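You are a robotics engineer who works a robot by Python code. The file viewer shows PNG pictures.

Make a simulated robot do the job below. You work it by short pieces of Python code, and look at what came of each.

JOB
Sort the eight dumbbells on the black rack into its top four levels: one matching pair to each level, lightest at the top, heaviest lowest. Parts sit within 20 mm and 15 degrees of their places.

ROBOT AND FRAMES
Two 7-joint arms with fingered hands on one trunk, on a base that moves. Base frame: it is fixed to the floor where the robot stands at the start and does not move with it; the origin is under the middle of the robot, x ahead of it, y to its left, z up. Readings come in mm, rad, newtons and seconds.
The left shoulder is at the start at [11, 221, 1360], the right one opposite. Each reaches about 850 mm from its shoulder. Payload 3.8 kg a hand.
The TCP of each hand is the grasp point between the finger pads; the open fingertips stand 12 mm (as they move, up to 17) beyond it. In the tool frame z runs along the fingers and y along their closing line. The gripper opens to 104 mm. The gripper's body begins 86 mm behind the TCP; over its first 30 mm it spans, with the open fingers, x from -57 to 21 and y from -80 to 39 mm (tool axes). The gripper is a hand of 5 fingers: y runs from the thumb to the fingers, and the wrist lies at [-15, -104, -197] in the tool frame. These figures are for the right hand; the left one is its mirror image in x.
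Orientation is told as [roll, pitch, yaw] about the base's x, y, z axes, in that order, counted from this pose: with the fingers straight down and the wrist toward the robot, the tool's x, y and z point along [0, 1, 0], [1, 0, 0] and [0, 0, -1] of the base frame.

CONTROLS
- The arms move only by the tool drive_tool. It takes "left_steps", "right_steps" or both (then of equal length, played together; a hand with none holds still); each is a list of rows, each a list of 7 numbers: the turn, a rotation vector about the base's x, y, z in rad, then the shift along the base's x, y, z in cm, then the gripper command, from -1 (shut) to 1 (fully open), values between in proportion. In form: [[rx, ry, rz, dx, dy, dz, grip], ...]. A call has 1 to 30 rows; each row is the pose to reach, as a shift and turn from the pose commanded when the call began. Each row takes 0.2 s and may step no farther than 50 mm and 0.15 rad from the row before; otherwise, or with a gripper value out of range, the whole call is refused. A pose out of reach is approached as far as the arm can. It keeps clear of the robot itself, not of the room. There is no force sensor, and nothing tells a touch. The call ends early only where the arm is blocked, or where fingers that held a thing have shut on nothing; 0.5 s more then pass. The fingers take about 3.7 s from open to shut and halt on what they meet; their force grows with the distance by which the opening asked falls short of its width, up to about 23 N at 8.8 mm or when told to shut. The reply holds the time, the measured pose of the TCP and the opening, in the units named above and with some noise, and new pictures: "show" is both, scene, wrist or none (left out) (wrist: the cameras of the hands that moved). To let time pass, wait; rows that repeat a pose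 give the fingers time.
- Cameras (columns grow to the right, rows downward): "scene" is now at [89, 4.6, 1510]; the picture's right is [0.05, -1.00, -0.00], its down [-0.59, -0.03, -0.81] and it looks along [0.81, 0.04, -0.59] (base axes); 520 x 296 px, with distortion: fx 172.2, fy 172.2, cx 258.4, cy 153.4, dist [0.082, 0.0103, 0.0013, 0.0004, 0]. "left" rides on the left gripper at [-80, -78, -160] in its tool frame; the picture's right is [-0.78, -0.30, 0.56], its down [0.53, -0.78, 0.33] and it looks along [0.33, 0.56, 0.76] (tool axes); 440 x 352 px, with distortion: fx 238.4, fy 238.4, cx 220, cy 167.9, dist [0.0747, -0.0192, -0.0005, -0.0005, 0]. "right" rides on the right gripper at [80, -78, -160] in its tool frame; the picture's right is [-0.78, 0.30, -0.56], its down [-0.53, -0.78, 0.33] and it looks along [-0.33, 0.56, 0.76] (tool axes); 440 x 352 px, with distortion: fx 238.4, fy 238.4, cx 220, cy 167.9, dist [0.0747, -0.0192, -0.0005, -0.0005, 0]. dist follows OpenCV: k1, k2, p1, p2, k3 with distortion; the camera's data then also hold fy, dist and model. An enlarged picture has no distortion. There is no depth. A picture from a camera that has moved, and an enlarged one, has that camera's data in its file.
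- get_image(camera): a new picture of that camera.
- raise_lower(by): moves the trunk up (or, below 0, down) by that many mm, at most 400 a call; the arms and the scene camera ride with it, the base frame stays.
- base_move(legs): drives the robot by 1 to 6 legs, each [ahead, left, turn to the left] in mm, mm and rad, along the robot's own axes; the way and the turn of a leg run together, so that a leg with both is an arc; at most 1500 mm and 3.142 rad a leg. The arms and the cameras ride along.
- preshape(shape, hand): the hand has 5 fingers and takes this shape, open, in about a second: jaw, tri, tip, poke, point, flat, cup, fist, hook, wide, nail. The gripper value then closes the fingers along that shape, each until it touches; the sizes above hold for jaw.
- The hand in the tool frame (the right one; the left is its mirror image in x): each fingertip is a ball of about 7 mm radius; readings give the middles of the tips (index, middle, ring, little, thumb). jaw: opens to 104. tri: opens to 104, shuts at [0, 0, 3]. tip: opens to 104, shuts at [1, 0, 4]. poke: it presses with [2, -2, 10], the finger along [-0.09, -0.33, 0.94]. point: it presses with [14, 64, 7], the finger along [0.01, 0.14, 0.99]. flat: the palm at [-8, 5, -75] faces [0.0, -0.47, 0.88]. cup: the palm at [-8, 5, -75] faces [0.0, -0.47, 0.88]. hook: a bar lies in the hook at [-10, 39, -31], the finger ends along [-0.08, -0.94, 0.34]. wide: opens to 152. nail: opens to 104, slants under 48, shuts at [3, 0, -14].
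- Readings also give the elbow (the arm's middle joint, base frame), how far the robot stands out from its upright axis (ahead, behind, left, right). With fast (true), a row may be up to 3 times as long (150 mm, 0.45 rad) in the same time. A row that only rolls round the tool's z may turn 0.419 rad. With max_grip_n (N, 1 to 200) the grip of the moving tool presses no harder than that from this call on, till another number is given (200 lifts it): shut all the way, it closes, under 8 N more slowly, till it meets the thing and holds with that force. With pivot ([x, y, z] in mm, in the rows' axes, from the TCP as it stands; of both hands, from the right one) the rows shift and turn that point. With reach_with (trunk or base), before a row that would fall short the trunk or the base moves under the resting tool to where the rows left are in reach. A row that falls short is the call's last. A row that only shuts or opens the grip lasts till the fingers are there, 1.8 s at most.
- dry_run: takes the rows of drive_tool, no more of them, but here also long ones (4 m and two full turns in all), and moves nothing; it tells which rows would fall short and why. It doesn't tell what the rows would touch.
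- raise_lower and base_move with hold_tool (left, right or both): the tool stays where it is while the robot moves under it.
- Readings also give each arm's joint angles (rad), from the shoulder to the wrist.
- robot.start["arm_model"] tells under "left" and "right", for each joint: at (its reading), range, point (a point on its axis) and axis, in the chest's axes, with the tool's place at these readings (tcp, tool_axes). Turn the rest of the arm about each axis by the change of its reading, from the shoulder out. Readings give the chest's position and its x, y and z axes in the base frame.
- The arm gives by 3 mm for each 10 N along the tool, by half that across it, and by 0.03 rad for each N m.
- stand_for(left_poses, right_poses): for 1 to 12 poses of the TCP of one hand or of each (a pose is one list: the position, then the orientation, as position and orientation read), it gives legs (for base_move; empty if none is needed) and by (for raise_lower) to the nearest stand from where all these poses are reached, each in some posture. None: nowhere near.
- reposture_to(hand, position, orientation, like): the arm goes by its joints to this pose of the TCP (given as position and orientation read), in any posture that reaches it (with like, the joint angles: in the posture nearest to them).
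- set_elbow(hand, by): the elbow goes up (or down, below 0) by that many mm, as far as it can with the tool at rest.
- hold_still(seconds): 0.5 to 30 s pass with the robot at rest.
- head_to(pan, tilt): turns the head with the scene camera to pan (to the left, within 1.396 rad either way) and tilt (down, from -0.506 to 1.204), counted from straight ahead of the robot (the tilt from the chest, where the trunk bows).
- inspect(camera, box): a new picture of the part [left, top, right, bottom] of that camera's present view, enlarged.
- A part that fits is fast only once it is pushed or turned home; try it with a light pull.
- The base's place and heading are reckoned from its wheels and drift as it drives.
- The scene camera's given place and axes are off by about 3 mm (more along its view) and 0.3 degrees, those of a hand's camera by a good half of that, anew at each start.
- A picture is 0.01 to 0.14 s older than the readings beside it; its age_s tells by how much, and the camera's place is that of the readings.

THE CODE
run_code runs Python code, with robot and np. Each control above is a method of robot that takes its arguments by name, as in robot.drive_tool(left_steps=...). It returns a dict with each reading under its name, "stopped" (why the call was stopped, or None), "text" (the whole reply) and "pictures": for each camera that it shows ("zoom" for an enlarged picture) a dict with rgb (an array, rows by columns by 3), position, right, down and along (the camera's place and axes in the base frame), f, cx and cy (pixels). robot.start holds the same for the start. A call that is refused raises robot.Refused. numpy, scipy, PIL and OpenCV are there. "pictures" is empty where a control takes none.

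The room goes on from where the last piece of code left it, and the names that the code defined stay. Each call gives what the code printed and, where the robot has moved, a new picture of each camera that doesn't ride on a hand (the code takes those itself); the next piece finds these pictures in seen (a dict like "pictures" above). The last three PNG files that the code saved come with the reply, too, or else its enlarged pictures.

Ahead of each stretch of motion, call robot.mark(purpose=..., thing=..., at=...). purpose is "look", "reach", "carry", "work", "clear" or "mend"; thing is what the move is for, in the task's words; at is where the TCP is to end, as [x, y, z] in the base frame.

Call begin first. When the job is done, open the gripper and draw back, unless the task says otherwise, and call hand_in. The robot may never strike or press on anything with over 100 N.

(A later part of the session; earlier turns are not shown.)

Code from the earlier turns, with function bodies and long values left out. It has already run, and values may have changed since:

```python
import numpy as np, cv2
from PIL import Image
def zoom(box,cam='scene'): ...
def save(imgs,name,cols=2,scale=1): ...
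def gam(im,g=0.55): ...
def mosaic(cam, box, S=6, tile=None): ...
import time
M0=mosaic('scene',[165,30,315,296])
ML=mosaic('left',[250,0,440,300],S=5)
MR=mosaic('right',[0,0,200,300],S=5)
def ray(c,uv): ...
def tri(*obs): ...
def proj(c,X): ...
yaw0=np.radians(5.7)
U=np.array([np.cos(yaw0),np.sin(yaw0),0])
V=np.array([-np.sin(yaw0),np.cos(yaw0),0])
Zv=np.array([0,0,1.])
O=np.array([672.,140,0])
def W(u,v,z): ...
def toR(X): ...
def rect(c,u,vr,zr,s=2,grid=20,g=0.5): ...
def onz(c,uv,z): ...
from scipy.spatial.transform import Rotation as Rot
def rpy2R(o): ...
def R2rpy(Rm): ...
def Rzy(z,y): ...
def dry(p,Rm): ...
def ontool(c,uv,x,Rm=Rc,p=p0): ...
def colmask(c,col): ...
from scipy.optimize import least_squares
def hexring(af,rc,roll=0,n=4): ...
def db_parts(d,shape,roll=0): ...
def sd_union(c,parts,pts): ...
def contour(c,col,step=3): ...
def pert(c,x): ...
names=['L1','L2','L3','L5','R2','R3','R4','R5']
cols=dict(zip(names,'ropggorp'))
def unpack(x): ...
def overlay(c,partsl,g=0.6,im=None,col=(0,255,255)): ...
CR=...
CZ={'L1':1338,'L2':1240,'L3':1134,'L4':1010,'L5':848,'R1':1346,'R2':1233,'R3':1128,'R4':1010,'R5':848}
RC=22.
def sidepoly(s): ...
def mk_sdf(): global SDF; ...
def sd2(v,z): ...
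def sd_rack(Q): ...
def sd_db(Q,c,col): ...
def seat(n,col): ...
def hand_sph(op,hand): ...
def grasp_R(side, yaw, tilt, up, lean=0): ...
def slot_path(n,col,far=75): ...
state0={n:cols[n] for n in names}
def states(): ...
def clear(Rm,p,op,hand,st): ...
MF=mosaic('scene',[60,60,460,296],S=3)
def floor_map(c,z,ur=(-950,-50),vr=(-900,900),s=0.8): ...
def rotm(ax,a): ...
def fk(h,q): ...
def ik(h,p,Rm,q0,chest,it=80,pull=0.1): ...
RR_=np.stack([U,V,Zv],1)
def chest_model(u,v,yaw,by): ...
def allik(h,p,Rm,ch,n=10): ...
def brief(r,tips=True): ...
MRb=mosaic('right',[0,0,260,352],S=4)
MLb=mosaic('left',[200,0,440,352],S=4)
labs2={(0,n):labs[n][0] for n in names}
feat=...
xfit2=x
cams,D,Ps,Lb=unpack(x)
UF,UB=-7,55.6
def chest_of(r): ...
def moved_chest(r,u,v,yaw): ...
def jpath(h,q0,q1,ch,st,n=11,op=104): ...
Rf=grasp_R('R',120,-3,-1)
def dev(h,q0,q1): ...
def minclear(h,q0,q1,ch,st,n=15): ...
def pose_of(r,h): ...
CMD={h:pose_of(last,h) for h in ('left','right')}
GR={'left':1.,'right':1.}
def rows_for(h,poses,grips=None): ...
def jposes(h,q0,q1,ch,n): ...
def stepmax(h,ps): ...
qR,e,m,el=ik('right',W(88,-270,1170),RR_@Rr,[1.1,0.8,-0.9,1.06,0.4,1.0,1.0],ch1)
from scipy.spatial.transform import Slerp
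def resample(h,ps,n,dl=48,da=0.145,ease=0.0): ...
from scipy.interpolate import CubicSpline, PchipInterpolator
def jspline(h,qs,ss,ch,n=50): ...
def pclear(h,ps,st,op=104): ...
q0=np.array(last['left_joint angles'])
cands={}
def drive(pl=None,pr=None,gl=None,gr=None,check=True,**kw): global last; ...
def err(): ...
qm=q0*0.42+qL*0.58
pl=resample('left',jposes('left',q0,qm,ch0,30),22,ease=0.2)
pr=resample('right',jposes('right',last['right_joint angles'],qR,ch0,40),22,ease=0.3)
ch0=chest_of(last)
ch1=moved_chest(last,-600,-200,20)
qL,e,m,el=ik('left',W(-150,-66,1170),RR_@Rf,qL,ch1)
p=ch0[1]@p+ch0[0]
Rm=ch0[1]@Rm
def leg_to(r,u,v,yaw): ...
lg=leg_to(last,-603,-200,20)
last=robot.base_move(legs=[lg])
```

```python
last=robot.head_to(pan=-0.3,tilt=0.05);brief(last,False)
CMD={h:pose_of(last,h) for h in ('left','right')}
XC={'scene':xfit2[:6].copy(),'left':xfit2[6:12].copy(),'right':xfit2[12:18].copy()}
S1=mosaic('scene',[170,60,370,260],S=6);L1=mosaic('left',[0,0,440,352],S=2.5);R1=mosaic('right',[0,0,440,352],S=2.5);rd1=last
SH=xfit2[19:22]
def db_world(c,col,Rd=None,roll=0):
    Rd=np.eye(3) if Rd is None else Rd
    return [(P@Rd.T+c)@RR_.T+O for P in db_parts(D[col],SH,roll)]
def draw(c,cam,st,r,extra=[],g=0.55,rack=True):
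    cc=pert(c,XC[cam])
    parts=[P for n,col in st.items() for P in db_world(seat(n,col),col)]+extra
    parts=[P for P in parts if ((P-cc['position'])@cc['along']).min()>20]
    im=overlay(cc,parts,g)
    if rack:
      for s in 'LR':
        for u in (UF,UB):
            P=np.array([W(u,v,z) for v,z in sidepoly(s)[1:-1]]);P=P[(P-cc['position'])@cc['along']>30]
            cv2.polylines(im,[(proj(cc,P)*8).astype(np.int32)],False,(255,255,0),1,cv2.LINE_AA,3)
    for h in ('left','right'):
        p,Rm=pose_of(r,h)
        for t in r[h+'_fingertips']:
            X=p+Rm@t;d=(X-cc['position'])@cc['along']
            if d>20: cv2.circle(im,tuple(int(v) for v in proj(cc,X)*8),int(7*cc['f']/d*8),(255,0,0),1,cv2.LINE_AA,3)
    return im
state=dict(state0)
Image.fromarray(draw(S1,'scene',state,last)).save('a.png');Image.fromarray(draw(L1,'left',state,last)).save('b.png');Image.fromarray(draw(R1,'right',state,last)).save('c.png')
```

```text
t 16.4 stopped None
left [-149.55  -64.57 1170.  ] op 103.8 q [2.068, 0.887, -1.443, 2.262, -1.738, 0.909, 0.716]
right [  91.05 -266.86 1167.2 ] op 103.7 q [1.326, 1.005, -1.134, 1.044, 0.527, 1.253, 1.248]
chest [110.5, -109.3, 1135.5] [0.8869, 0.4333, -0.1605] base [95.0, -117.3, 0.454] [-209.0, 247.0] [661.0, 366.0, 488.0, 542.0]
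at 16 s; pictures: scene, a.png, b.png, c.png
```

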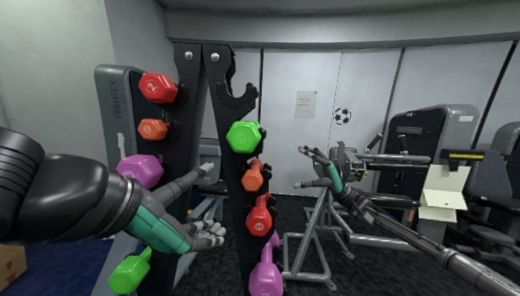

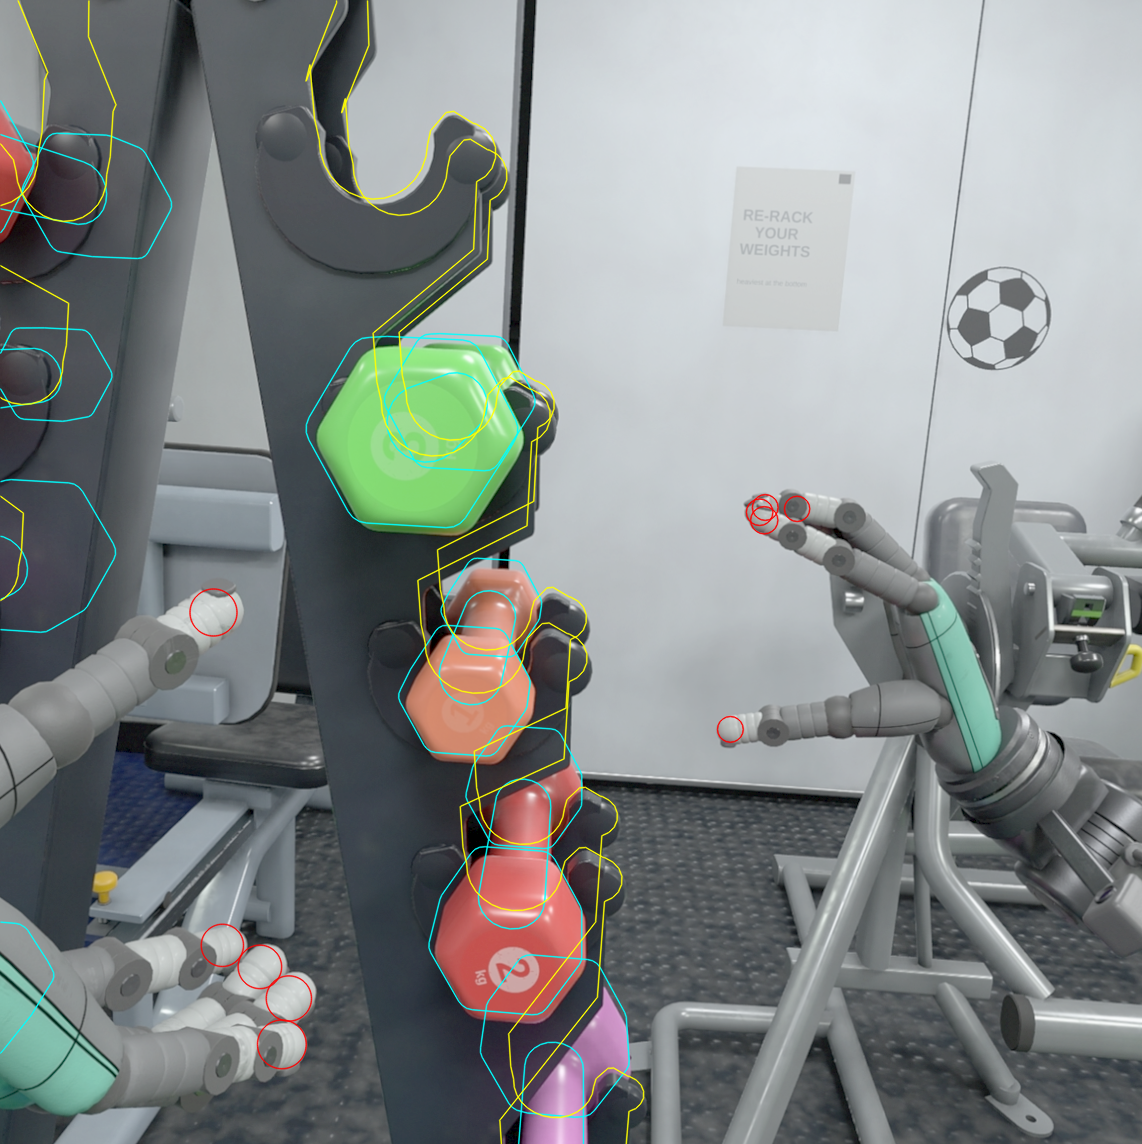

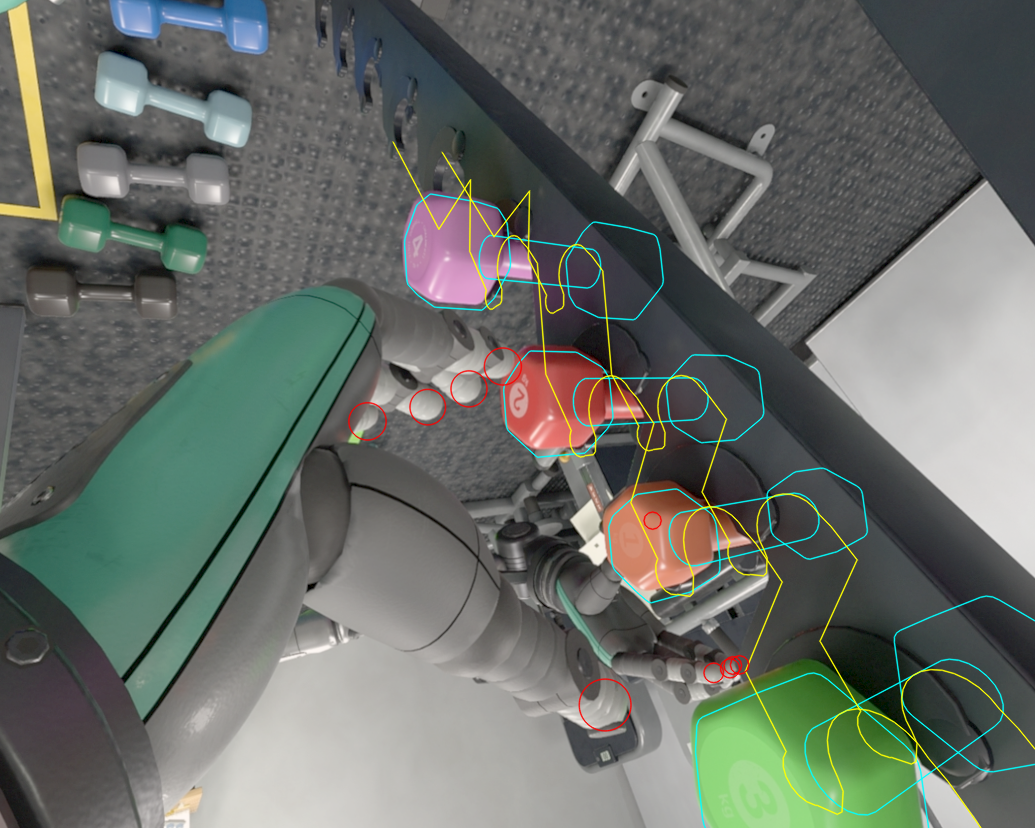

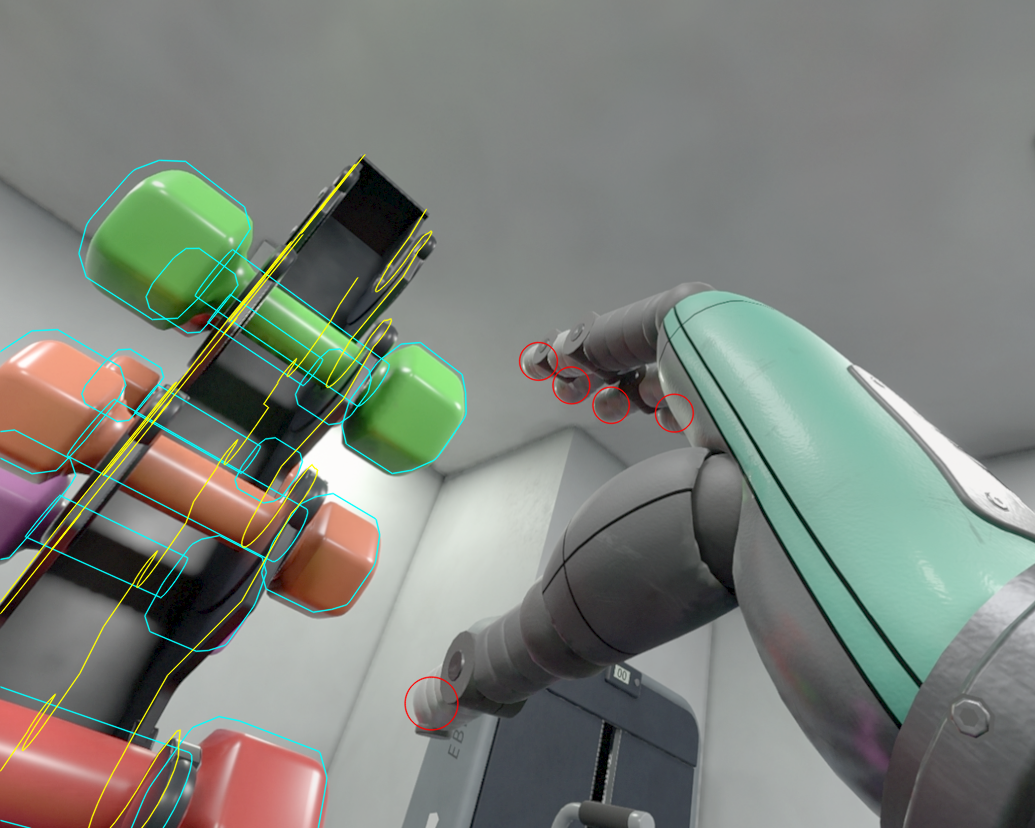

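```python
from scipy.sparse import lil_matrix
views=[(0,M0,names),(1,ML,names[:4]),(2,MR,names[4:]),(1,MLb,['L2','L3','L5']),(2,MRb,names[4:]),(0,MF,['L5','R5'])]
S1b=mosaic('scene',[100,60,190,296],S=6)
views+=[(0,S1,names[4:]),(1,L1,names[4:]),(2,R1,['R2','R3','R4']),(0,S1b,names[:4])]
labs2.update({(6,'R2'):(404,446),(6,'R3'):(463,713),(6,'R4'):(513,970),(7,'R4'):(519,399)})
CT2={(j,col):contour(v[1],col) for j,v in enumerate(views) for col in 'orgp'}
def tipW(r,h,i): p,Rm=pose_of(r,h);return p+Rm@r[h+'_fingertips'][i]
tipobs=[(7,'left',4,(606,703)),(7,'left',0,(501,364)),(7,'left',1,(467,386)),(7,'left',2,(426,405)),(8,'right',4,(430,704)),(8,'right',0,(539,362)),(8,'right',1,(572,386)),(8,'right',2,(611,406)),(6,'left',4,(213,613)),(6,'right',4,(730,729)),(6,'left',2,(290,998)),(6,'left',0,(223,945))]
NV=len(views)
def vcams(x):
    out=[]
    Rz=Rot.from_euler('z',x[64]/1000).as_matrix()
    for j,(i,c,ns) in enumerate(views):
        cc=pert(pert(c,x[6*i:6*i+6]),x[65+6*j:71+6*j])
        if j>=6:
            cc=dict(cc);cc['position']=Rz@(cc['position']-O)+O+[x[62],x[63],0]
            for k in ('right','down','along'):cc[k]=Rz@cc[k]
        out.append(cc)
    return out
x=np.r_[xfit2,0,0,0,np.zeros(6*NV)];lb=np.full(len(x),-np.inf);ub=-lb;lb[21]=0.05
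t=time.time()
for thr,fs in ((12,3),(5,1.5),(3.5,1.0)):
    _,D,Ps,Lb=unpack(x);sel={};cc=vcams(x)
    for j,(i,c,ns) in enumerate(views):
        for n in ns:
            p=CT2[(j,cols[n])];hh,ww=c['rgb'].shape[:2];p=p[(p[:,0]>4)&(p[:,1]>8)&(p[:,0]<ww-5)&(p[:,1]<hh-8)]
            s=sd_union(cc[j],Ps[n],p);sel[(j,n)]=p[np.abs(s)<thr]
    def res(x):
        _,D,Ps,Lb=unpack(x);r=[];cc=vcams(x)
        for (j,n),p in sel.items():
            s=sd_union(cc[j],Ps[n],p); r.append(0.5*np.sign(s)*fs*np.sqrt(np.log1p((s/fs)**2)))
            if (j,n) in labs2: r.append((proj(cc[j],Lb[n])-labs2[(j,n)])*0.8)
        for f in feat:
            X,_=tri(*[(cc[j],uv) for j,uv in f])
            for j,uv in f: r.append(proj(cc[j],X)-uv)
        for j,h,k,uv in tipobs:
            i=views[j][0];c_=pert(views[j][1],x[6*i:6*i+6])
            if i==0:c_=pert(c_,x[65+6*j:71+6*j])
            r.append((proj(c_,tipW(rd1,h,k))-uv)*(0.7 if i==0 else 1.0))
        r.append(x[:18]/np.r_[2,2,4,4,4,4,1.2,1.2,2.5,2.5,2.5,2.5,1.2,1.2,2.5,2.5,2.5,2.5])
        r.append(x[65:]/np.tile([0.4,0.4,0.4,1,1,1],NV))
        return np.concatenate(r)
    sol=least_squares(res,x,bounds=(lb,ub),x_scale=np.r_[np.ones(19),0.01,0.01,0.01,np.ones(len(x)-22)],max_nfev=12);x=sol.x
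    print(sol.cost,time.time()-t)
xfit3=x
_,D,Ps,Lb=unpack(x)
print(x[:18],x[18],x[19:22].round(3).tolist(),x[62:65]);print(D);print(x[65:].reshape(-1,6))
for n in names: print(n,toR(Lb[n]),toR(Lb[n])[0]+D[cols[n]][2]/2,seat(n,cols[n]))
```

```text
3034.994345990551 17.240461111068726
1051.4099427132232 32.8735671043396
731.9682017015353 49.57599353790283
[-0.24  3.58 -5.59  6.08 -6.65  1.29 -0.41 -0.14  1.89 -3.07  1.15  3.95 -1.86 -0.81  1.93 -3.   -3.37 -2.06] 5.581277469104459 [0.122, 0.812, 0.118] [-2.38  2.21 -5.51]
{'o': array([ 45.89,  36.12, 162.32,  13.52]), 'r': array([ 55.72,  46.19, 184.82,  14.84]), 'g': array([ 67.11,  50.28, 197.09,  15.68]), 'p': array([ 76.17,  56.53, 211.92,  16.57])}
[[-0.34  0.14 -0.11 -0.37 -0.21 -0.85]
 [ 0.15  0.45  0.16  0.08  0.58  0.76]
 [-0.11 -0.02 -0.49 -0.49  0.31  0.52]
 [ 0.23 -0.88 -0.1  -0.12 -0.9  -1.03]
 [-0.02  0.09  0.68 -0.37  0.2  -0.82]
 [-0.17  0.15  0.17 -0.61 -0.75 -0.7 ]
 [ 0.15 -0.04  0.08  1.52  0.38 -0.15]
 [ 0.87  0.51 -0.19 -0.72  1.71  0.05]
 [-0.07 -0.09 -0.73  0.29 -0.62  0.43]
 [ 0.35 -0.1  -0.2  -0.16  0.16  1.78]]
L1 [ -69.37   82.63 1366.87] 23.042651828103118 [  24.3    80.5  1369.84]
L2 [ -58.61  107.9  1277.08] 22.546905504727192 [  24.3   105.5  1280.52]
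L3 [ -83.43  136.37 1175.56] 22.533637071333317 [  24.3   133.5  1178.87]
L5 [-77.02 177.86 899.9 ] 21.524309337710434 [ 24.3  175.3  905.18]
R2 [ -76.04 -106.84 1273.01] 22.508667354270372 [  24.3  -107.8  1276.38]
R3 [ -58.54 -128.7  1165.74] 22.61811307413867 [  24.3  -129.5  1169.52]
R4 [ -69.71 -150.78 1062.64] 22.703148005284433 [  24.3  -151.8  1066.14]
R5 [ -84.45 -176.15  900.8 ] 21.51074861153984 [  24.3  -177.    905.27]
at 16 s; pictures: 344_zoom.png, 345_zoom.png, 346_zoom.png
```

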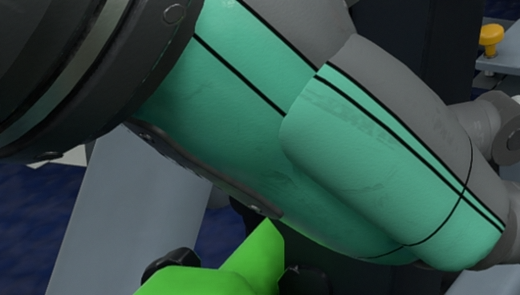

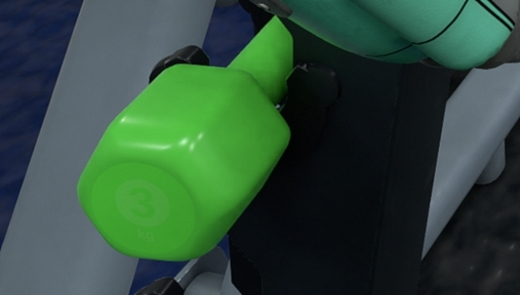

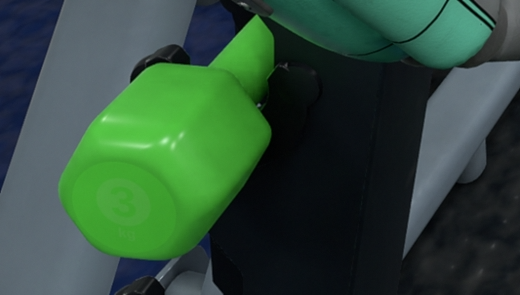

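```python
XC={'scene':x[:6].copy(),'left':x[6:12].copy(),'right':x[12:18].copy()};SH=x[19:22].copy();D={k:v.copy() for k,v in D.items()}
AX={n:toR(Lb[n]) for n in names}
Otrue=W(22.5,0.8,0);Rz=Rot.from_euler('z',x[64]/1000).as_matrix()
def set_frame(o,yaw):
    global O,yaw0,U,V,RR_
    O=np.array(o,float);yaw0=yaw;U=np.array([np.cos(yaw),np.sin(yaw),0]);V=np.array([-np.sin(yaw),np.cos(yaw),0]);RR_=np.stack([U,V,Zv],1)
set_frame(Rz.T@(Otrue-O-[x[62],x[63],0])+O,np.radians(x[18])-x[64]/1000);print(O,yaw0)
UM=0;UF,UB=-31.3,31.3
for n in names: CR[n]=(abs(AX[n][1]-1.0),AX[n][2]+RC-D[cols[n]][3])
CR['R1']=(80.8,1383);CR['L4']=(157.3,1067.7)
for n in CZ: CZ[n]-=3.5
mk_sdf();print(CR)
def rect_ov(c,u,vr,zr,s=4,g=0.45):
    im=rect(c,u,vr,zr,s=s,grid=10,g=g)
    for sd in 'LR':
        P=sidepoly(sd);cv2.polylines(im,[(np.c_[(vr[1]-P[:,0])*s,(zr[1]-P[:,1])*s]*8).astype(np.int32)],False,(0,255,255),1,cv2.LINE_AA,3)
    return im
cs1=pert(pert(S1,XC['scene']),x[65+36:71+36])
Image.fromarray(np.hstack([rect_ov(cs1,UF,(-200,-30),(1140,1450)),rect_ov(cs1,UB,(-200,-30),(1140,1450))])).save('a.png')
Image.fromarray(np.hstack([rect_ov(cs1,UF,(-240,-70),(880,1190)),rect_ov(cs1,UB,(-240,-70),(880,1190))])).save('b.png')
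Image.fromarray(draw(R1,'right',{n:state[n] for n in names[4:]},last)).save('c.png')
```

```text
[696.68 140.96   0.  ] 0.1029176536442286
{'L1': (np.float64(81.63162492518131), np.float64(1374.029950799329)), 'L2': (np.float64(106.89671445960818), np.float64(1285.5622838162847)), 'L3': (np.float64(135.36657287581602), np.float64(1180.986434092604)), 'L4': (157.3, 1067.7), 'L5': (np.float64(176.8568875408923), np.float64(906.2199155694782)), 'R1': (80.8, 1383), 'R2': (np.float64(107.83660349685496), np.float64(1279.332625360252)), 'R3': (np.float64(129.6951533601357), np.float64(1174.221758454439)), 'R4': (np.float64(151.78065605415358), np.float64(1069.7969052748927)), 'R5': (np.float64(177.15014210709055), np.float64(906.221894698725))}
at 16 s; pictures: a.png, b.png, c.png
```

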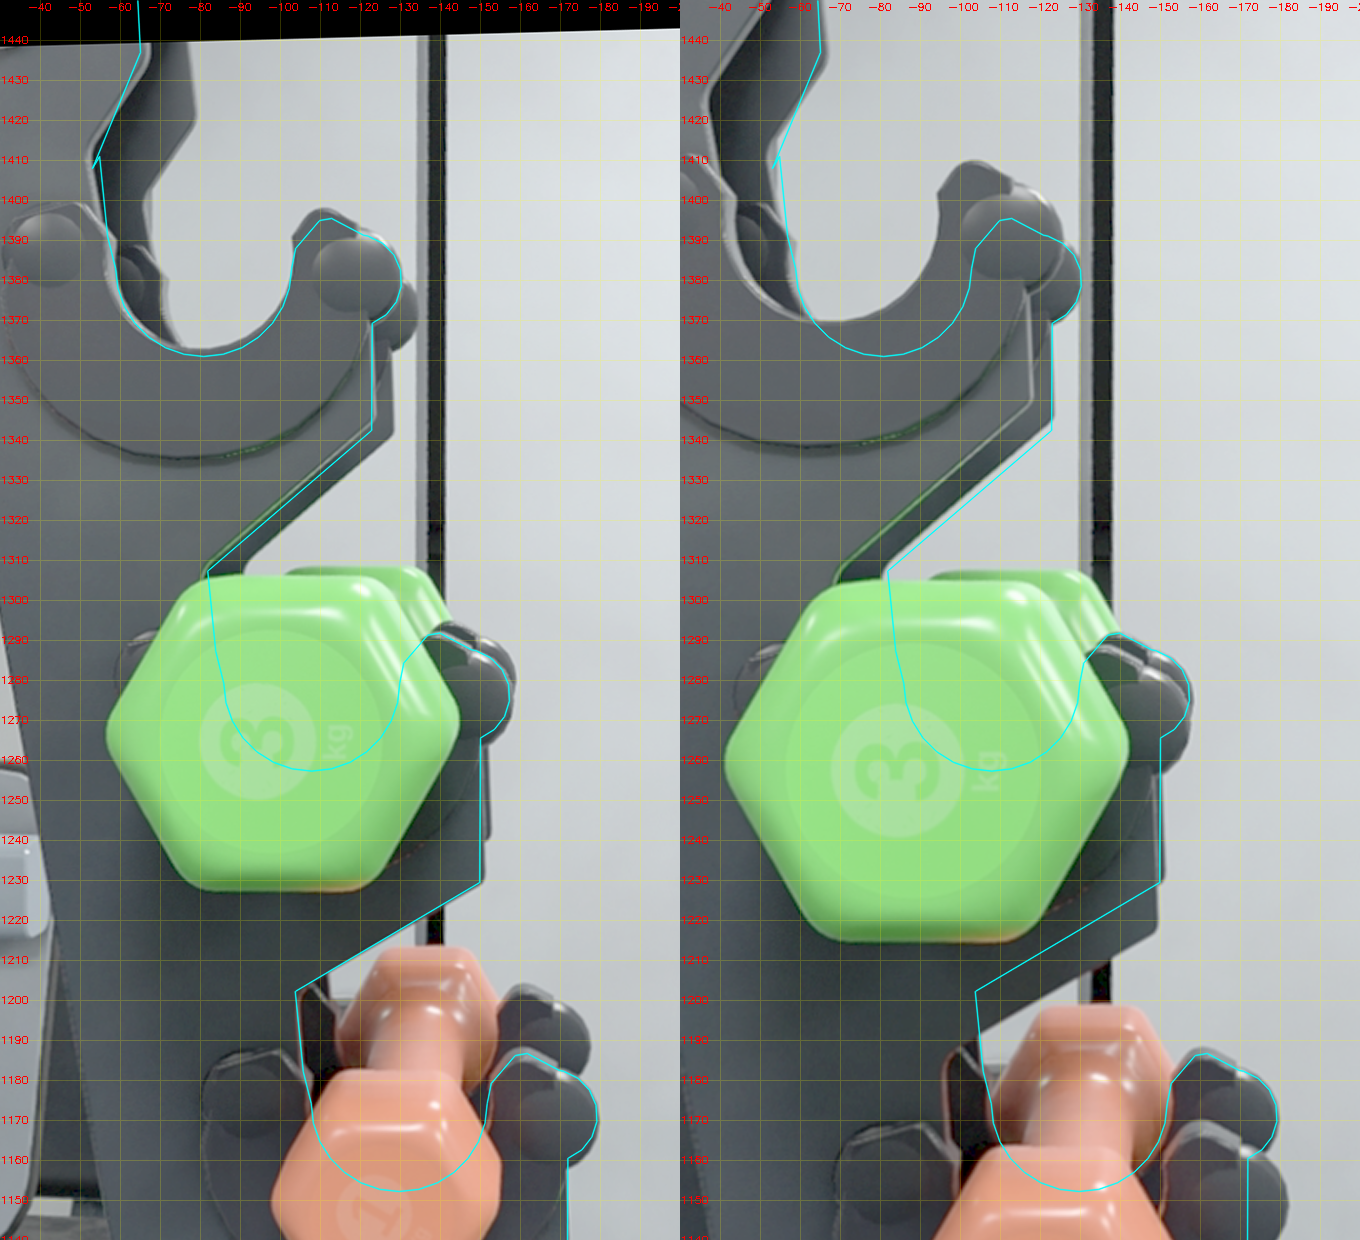

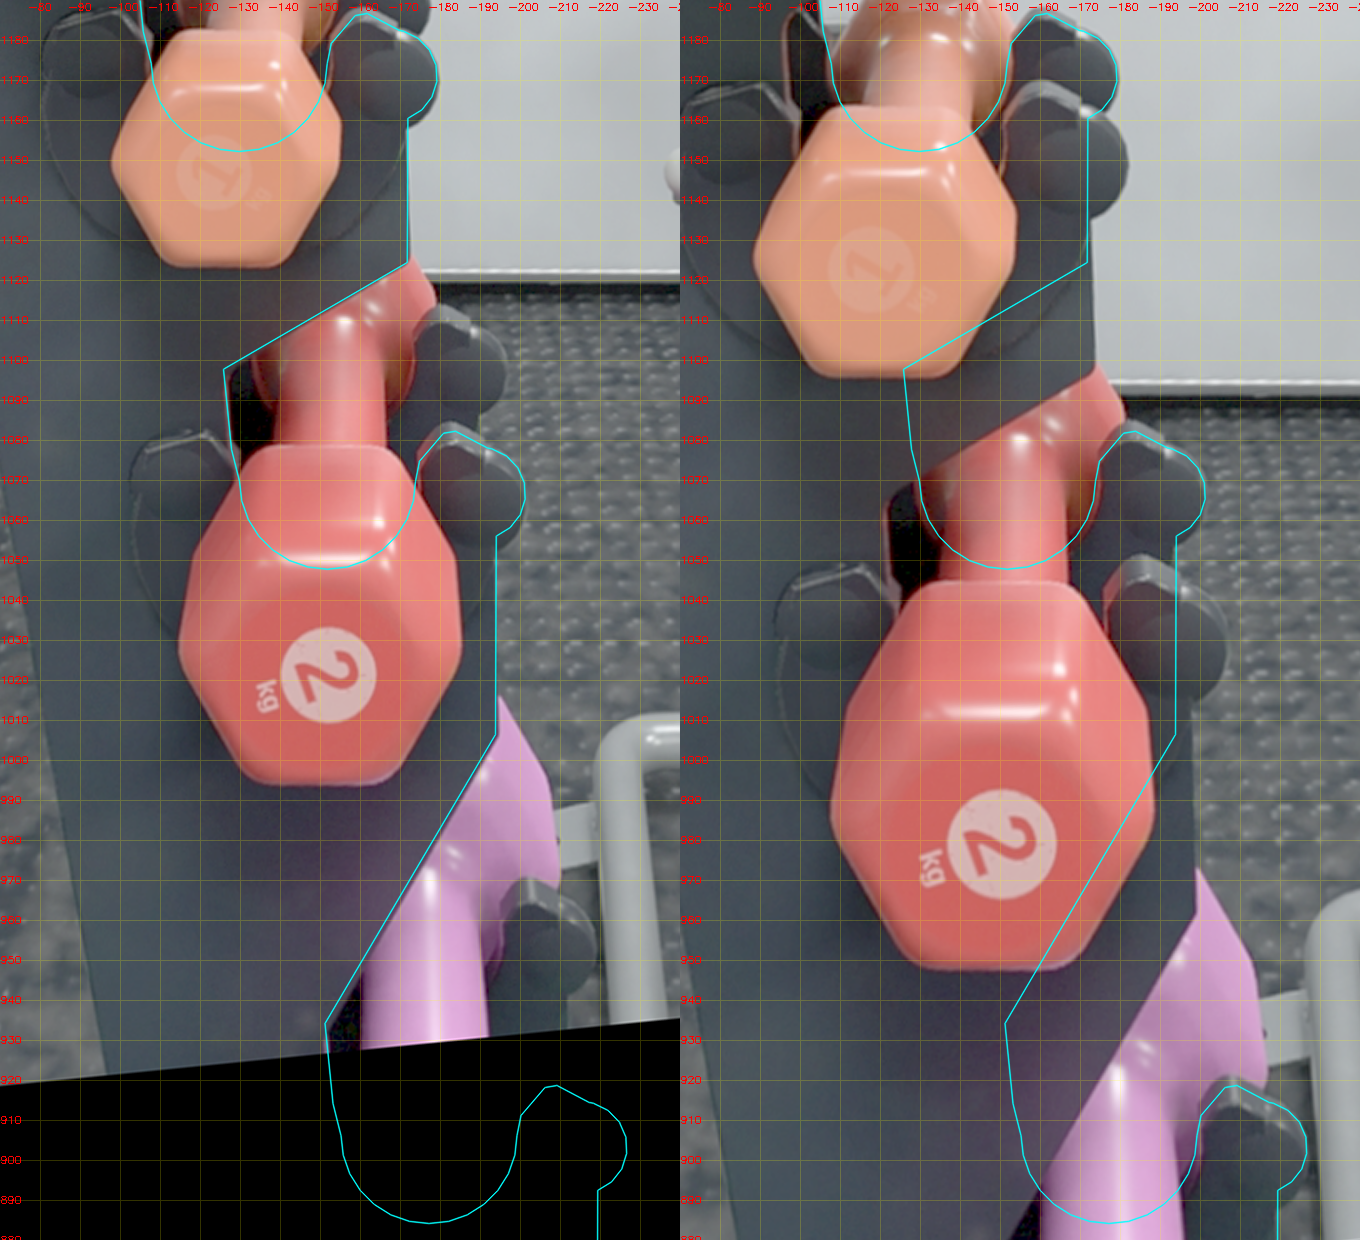

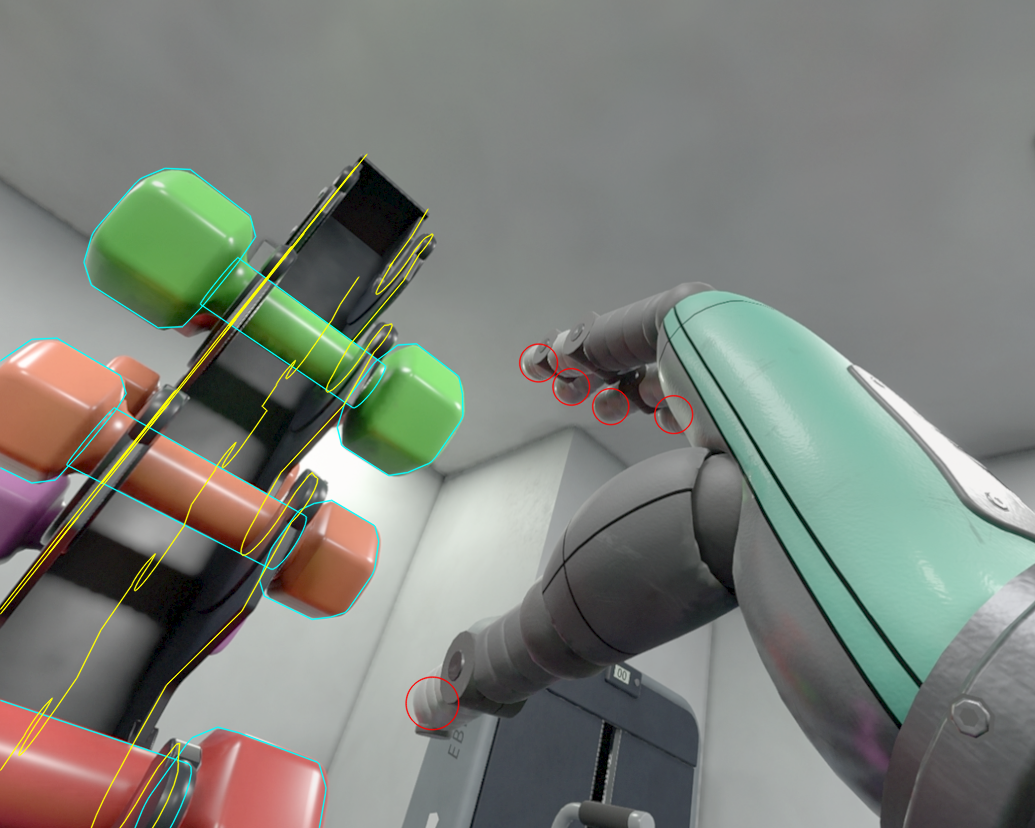

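```python
CR['R1']=(80.8,1384.3);CZ['R1']+=2;mk_sdf()
def sync():
    for h in CMD: CMD[h]=pose_of(last,h)
def gv(op): return float(np.clip(op/52-1,-1,1))
def spline_path(h,pts,R1_,n=60,rot_done=0.75):
    P=np.vstack([toR(CMD[h][0])]+[np.array(p,float) for p in pts]);s=np.r_[0,np.cumsum(np.linalg.norm(np.diff(P,axis=0),axis=1)+1e-6)]
    f=PchipInterpolator(s,P);sl=Slerp([0,1],Rot.from_matrix([CMD[h][1],RR_@R1_]))
    return [(W(*f(t*s[-1])),sl(min(1,t/rot_done)).as_matrix()) for t in np.linspace(0,1,n+1)[1:]]
def snap(tag='',S=2.5,box=None,extra=[],st=None):
    global Sx,Lx,Rx
    st=state if st is None else st
    Lx=mosaic('left',[120,60,440,352],S=S);Rx=mosaic('right',[0,60,320,352],S=S);Sx=mosaic('scene',box or [170,60,370,260],S=6)
    Image.fromarray(draw(Sx,'scene',st,last,extra,rack=False)).save('a.png')
    save([draw(Lx,'left',st,last,extra,rack=False),draw(Rx,'right',st,last,extra,rack=False)],'b.png')
def tips():
    for h in ('left','right'): print(h,last[h+'_opening'],np.array([toR(tipW(last,h,i)) for i in range(5)]).round(1).tolist())
sync()
col='o';c=seat('R3',col)
Rr=grasp_R('R',6,-3,1);Rf=grasp_R('R',120,-3,-1)
gr_=c+[61.5,0,0]-3*Rr[:,2];gf_=c+[-63.5,1,0]-3*Rf[:,2]
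pr=resample('right',spline_path('right',[gr_-50*Rr[:,2],gr_],Rr),11,ease=0.8);pl=resample('left',spline_path('left',[gf_-50*Rf[:,2],gf_],Rf),11,ease=0.8)
print(pclear('right',pr,state,68),pclear('left',pl,state,68))
robot.mark(purpose='reach',thing='the orange 1 kg dumbbell on the right',at=list(W(*gr_)))
drive(pl,pr,gv(66),gv(66));brief(last);err();tips()
snap(box=[200,130,330,230],st={'R3':'o'})
```

```text
(np.float64(7.4), 10, 't1') (np.float64(9.4), 10, 't2')
t 19.0 stopped None
left [ -67.39 -129.02 1165.6 ] op 68.3 q [2.025, 0.482, -1.504, 1.834, -1.819, 0.859, 0.682]
     [[-5.7, 40.4, 4.4], [10.9, 39.5, 3.8], [27.2, 40.6, -0.3], [42.0, 41.9, -12.4], [0.1, -40.9, 2.7]]
right [  61.82 -133.62 1167.6 ] op 69.3 q [1.34, 0.782, -1.117, 1.089, 0.497, 1.045, 1.098]
     [[5.3, 39.1, 2.7], [-10.6, 40.3, 4.4], [-28.0, 41.3, -0.6], [-42.3, 41.4, -11.8], [-0.1, -41.3, 4.3]]
chest [110.5, -109.4, 1135.5] [0.8868, 0.4333, -0.1606] base [95.0, -117.3, 0.454] [-209.0, 247.0] [705.0, 366.0, 389.0, 477.0]
left joints allow a turn about the tool's z of [2.094, -3.491]
right joints allow a turn about the tool's z of [1.047, -0.698]
left read-cmd [-1.3  -1.82  0.02] rot(mrad) [-3. -1. -4.]
right read-cmd [ 0.63 -0.94  2.02] rot(mrad) [-2. -0.  4.]
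left 68.3 [[-58.9, -127.5, 1125.5], [-67.8, -141.5, 1126.4], [-79.5, -153.6, 1125.1], [-97.3, -160.3, 1123.2], [-67.0, -129.2, 1206.6]]
right 69.3 [[56.6, -132.4, 1206.8], [72.6, -132.3, 1208.1], [89.4, -139.1, 1208.8], [102.5, -151.7, 1208.4], [62.6, -127.3, 1126.6]]
at 19 s; pictures: scene, a.png, b.png
```

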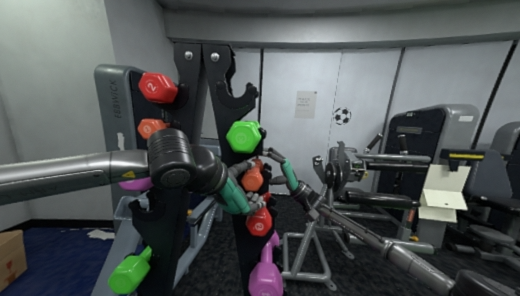

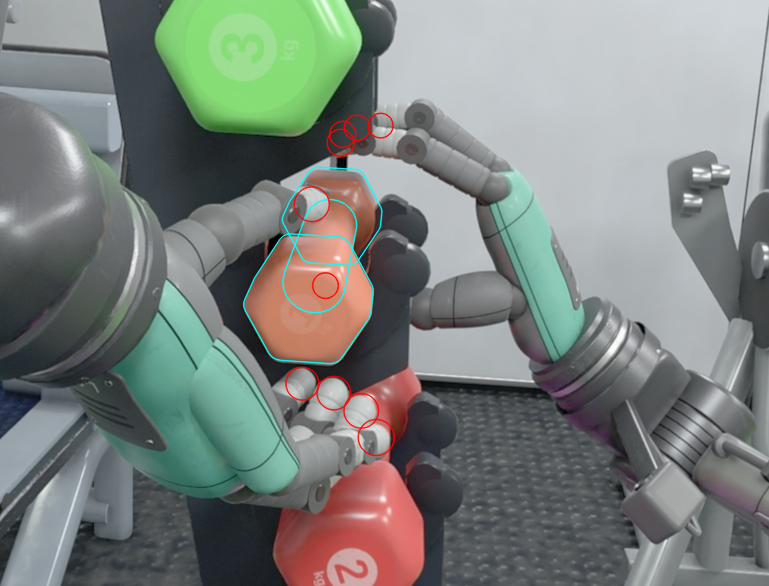

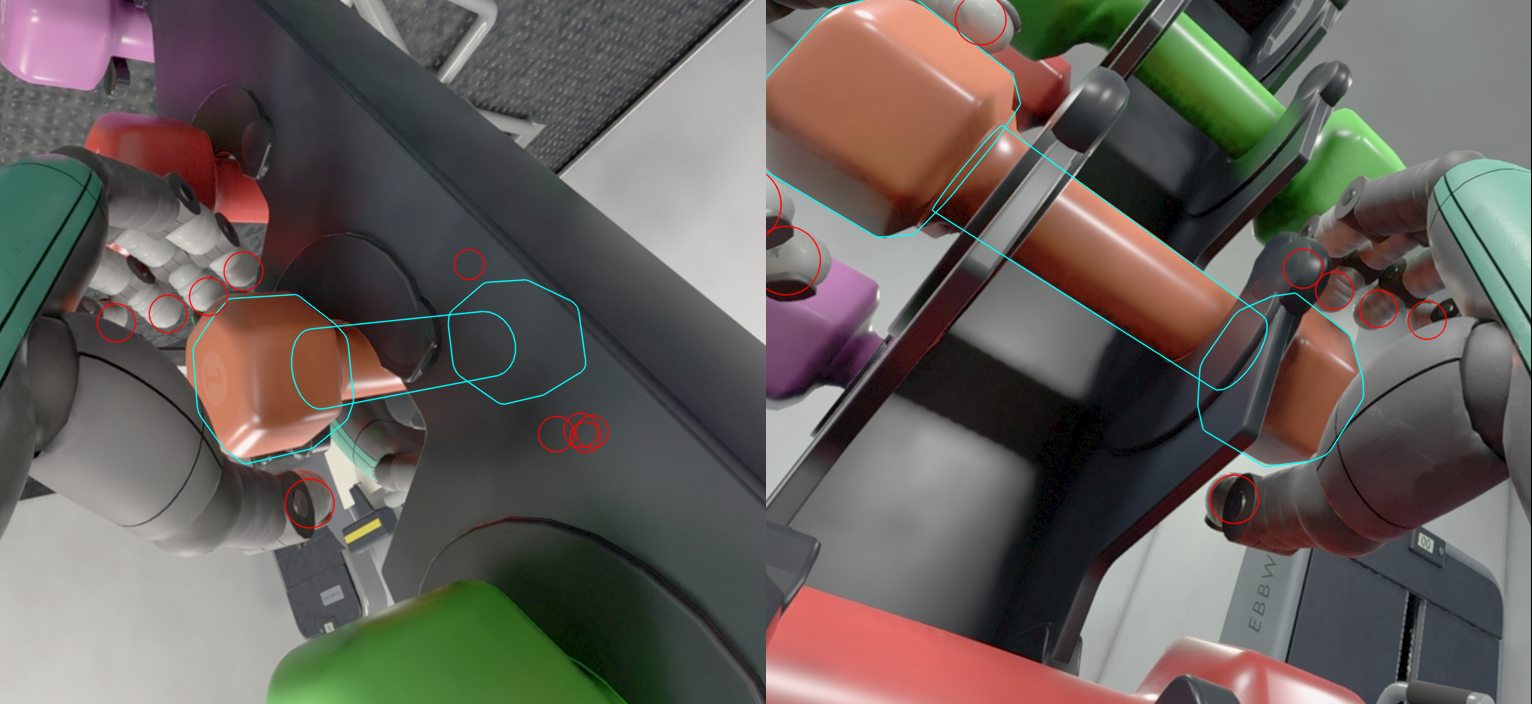

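```python
def shifted(h,d): return (CMD[h][0]+RR_@np.array(d,float),CMD[h][1])
drive([shifted('left',[0,0,0])]*2,[shifted('right',[-0.5,1,-1.5])]*2,[gv(60),gv(35)],[gv(60),gv(35)]);brief(last);err();tips()
snap(box=[200,130,330,230],st={'R3':'o'})
```

```text
t 20.6 stopped None
left [ -67.34 -128.52 1165.3 ] op 38.0 q [2.025, 0.482, -1.504, 1.834, -1.817, 0.859, 0.681]
     [[-4.5, 27.1, 3.8], [11.2, 28.0, 3.6], [27.6, 20.2, 0.6], [41.8, 21.8, -12.0], [-0.7, -28.8, 2.7]]
right [  60.26 -131.14 1166.2 ] op 37.1 q [1.337, 0.782, -1.115, 1.093, 0.499, 1.044, 1.093]
     [[5.9, 27.1, 4.3], [-10.2, 27.2, 5.4], [-26.7, 19.3, -0.2], [-43.2, 21.5, -11.5], [0.2, -29.1, 2.2]]
chest [110.4, -109.1, 1135.5] [0.8869, 0.4333, -0.1605] base [95.0, -117.3, 0.454] [-209.0, 247.0] [707.0, 366.0, 389.0, 477.0]
left joints allow a turn about the tool's z of [2.094, -3.491]
right joints allow a turn about the tool's z of [1.047, -0.698]
left read-cmd [-1.25 -1.32 -0.28] rot(mrad) [-2.  1. -5.]
right read-cmd [-0.42  0.53  2.12] rot(mrad) [-1. -1.  2.]
left 38.0 [[-60.6, -127.3, 1138.4], [-68.6, -140.8, 1137.6], [-79.8, -153.2, 1145.2], [-97.8, -159.2, 1143.0], [-65.9, -128.5, 1194.2]]
right 37.1 [[54.7, -127.7, 1193.5], [70.8, -128.2, 1193.7], [86.7, -135.1, 1185.5], [101.9, -148.1, 1187.1], [60.5, -127.4, 1137.3]]
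at 21 s; pictures: scene, a.png, b.png
```

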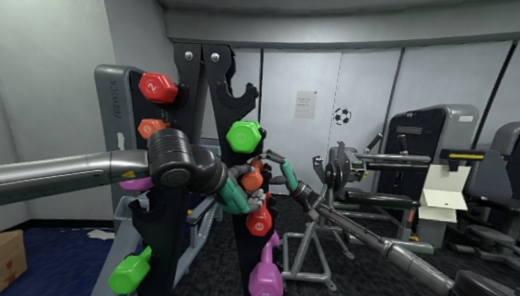

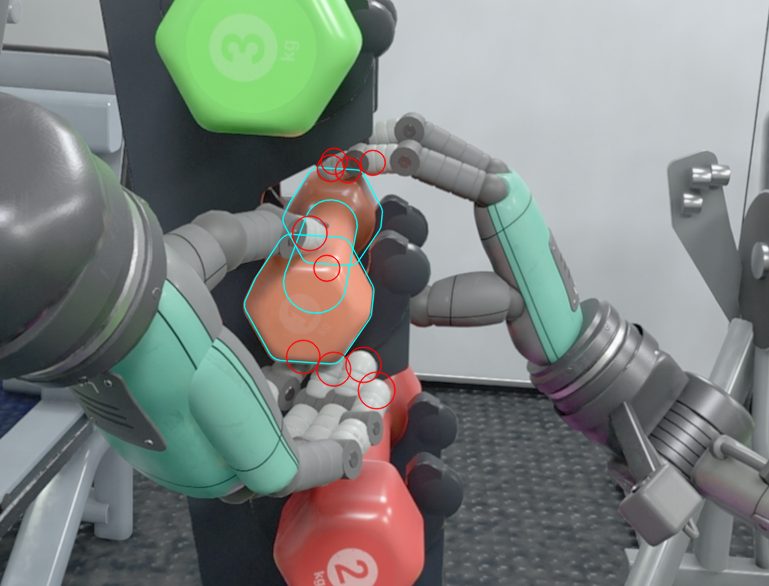

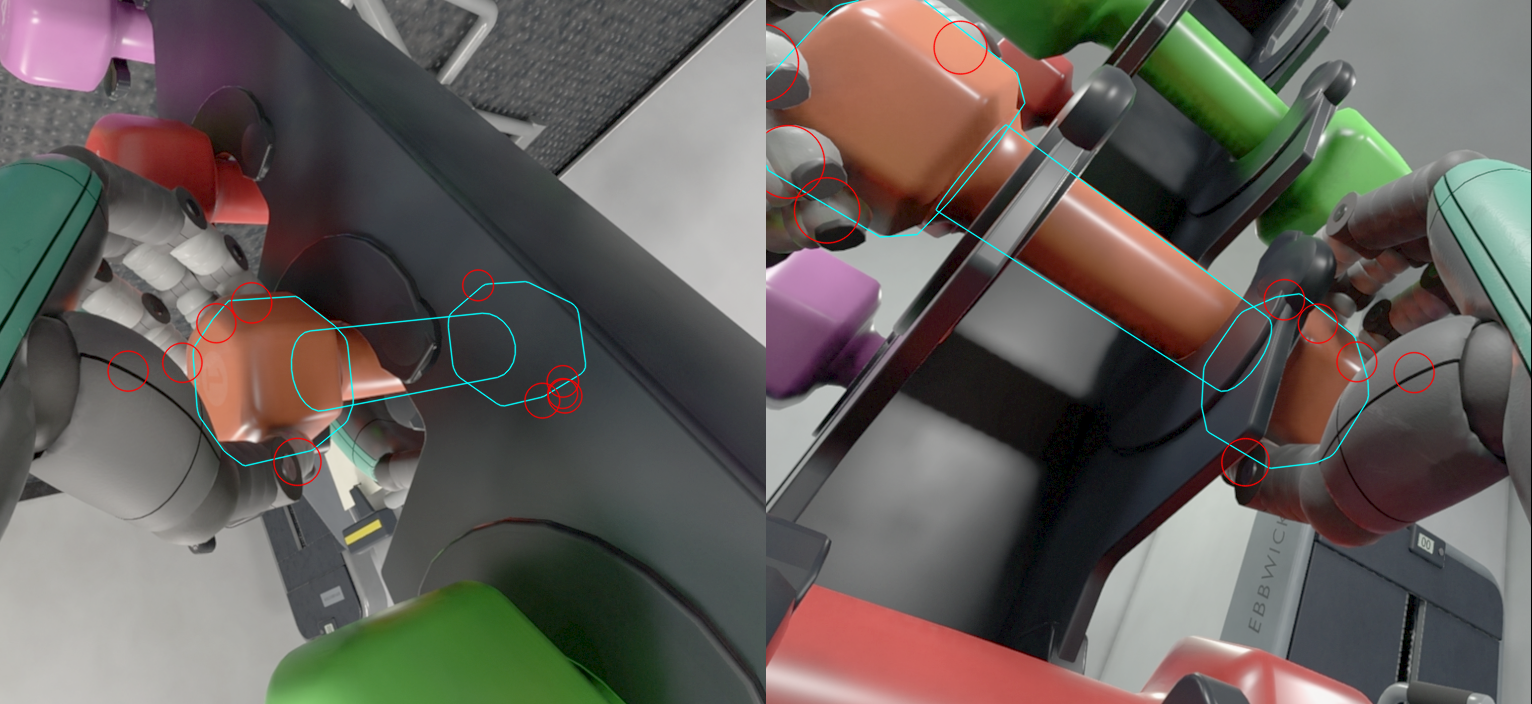

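```python
OFF={}
def set_hold(c):
    global HC
    HC=np.array(c,float)
    for h in CMD: OFF[h]=toR(CMD[h][0])-HC
def carry(P,**kw):
    global HC
    P=np.array(P,float)
    drive(*[[(W(*(p+OFF[h])),CMD[h][1]) for p in P] for h in ('left','right')],**kw);HC=P[-1].copy()
def gripc(h): return (toR(tipW(last,h,0))+toR(tipW(last,h,1)))/4+toR(tipW(last,h,4))/2
def mark_grip():
    global G0
    G0={h:gripc(h)-HC for h in CMD}
def sag():
    o={h:gripc(h)-HC-G0[h] for h in CMD};print('sag',o);return o
set_hold(seat('R3','o'));mark_grip()
robot.mark(purpose='carry',thing='the orange 1 kg dumbbell to the top level, right',at=list(W(*(seat('R1','o')+OFF['right']))))
P=slot_path('R3','o')
carry([P[0]+[0,0,4],P[1],P[2]]);brief(last);err();sag()
snap(box=[200,130,330,230],st={},extra=db_world(HC,'o'))
```

```text
t 22.4 stopped None
left [ -67.11 -130.15 1185.2 ] op 39.8 q [2.051, 0.466, -1.473, 1.803, -1.765, 0.894, 0.651]
     [[-5.1, 27.9, 3.5], [10.4, 29.2, 4.1], [27.6, 20.2, 0.6], [41.8, 21.8, -12.0], [-0.7, -28.8, 2.7]]
right [  61.94 -135.34 1185.  ] op 38.5 q [1.363, 0.805, -1.107, 1.124, 0.496, 1.007, 1.121]
     [[5.4, 24.7, 4.0], [-11.2, 25.1, 4.0], [-26.7, 19.3, -0.2], [-43.2, 21.5, -11.5], [-0.8, -32.0, 3.6]]
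chest [113.0, -109.1, 1135.3] [0.8867, 0.4332, -0.1617] base [95.0, -117.3, 0.454] [-209.0, 247.0] [706.0, 366.0, 386.0, 482.0]
left joints allow a turn about the tool's z of [2.094, -3.491]
right joints allow a turn about the tool's z of [4.014, -0.698]
left read-cmd [-1.01  0.04  0.14] rot(mrad) [-1.  6. -4.]
right read-cmd [ 1.26 -0.66  1.44] rot(mrad) [-4.  3.  3.]
sag {'left': array([ 0.48,  1.63, -0.1 ]), 'right': array([ 2.58, -0.89, -3.26])}
at 22 s; pictures: scene, a.png, b.png
```

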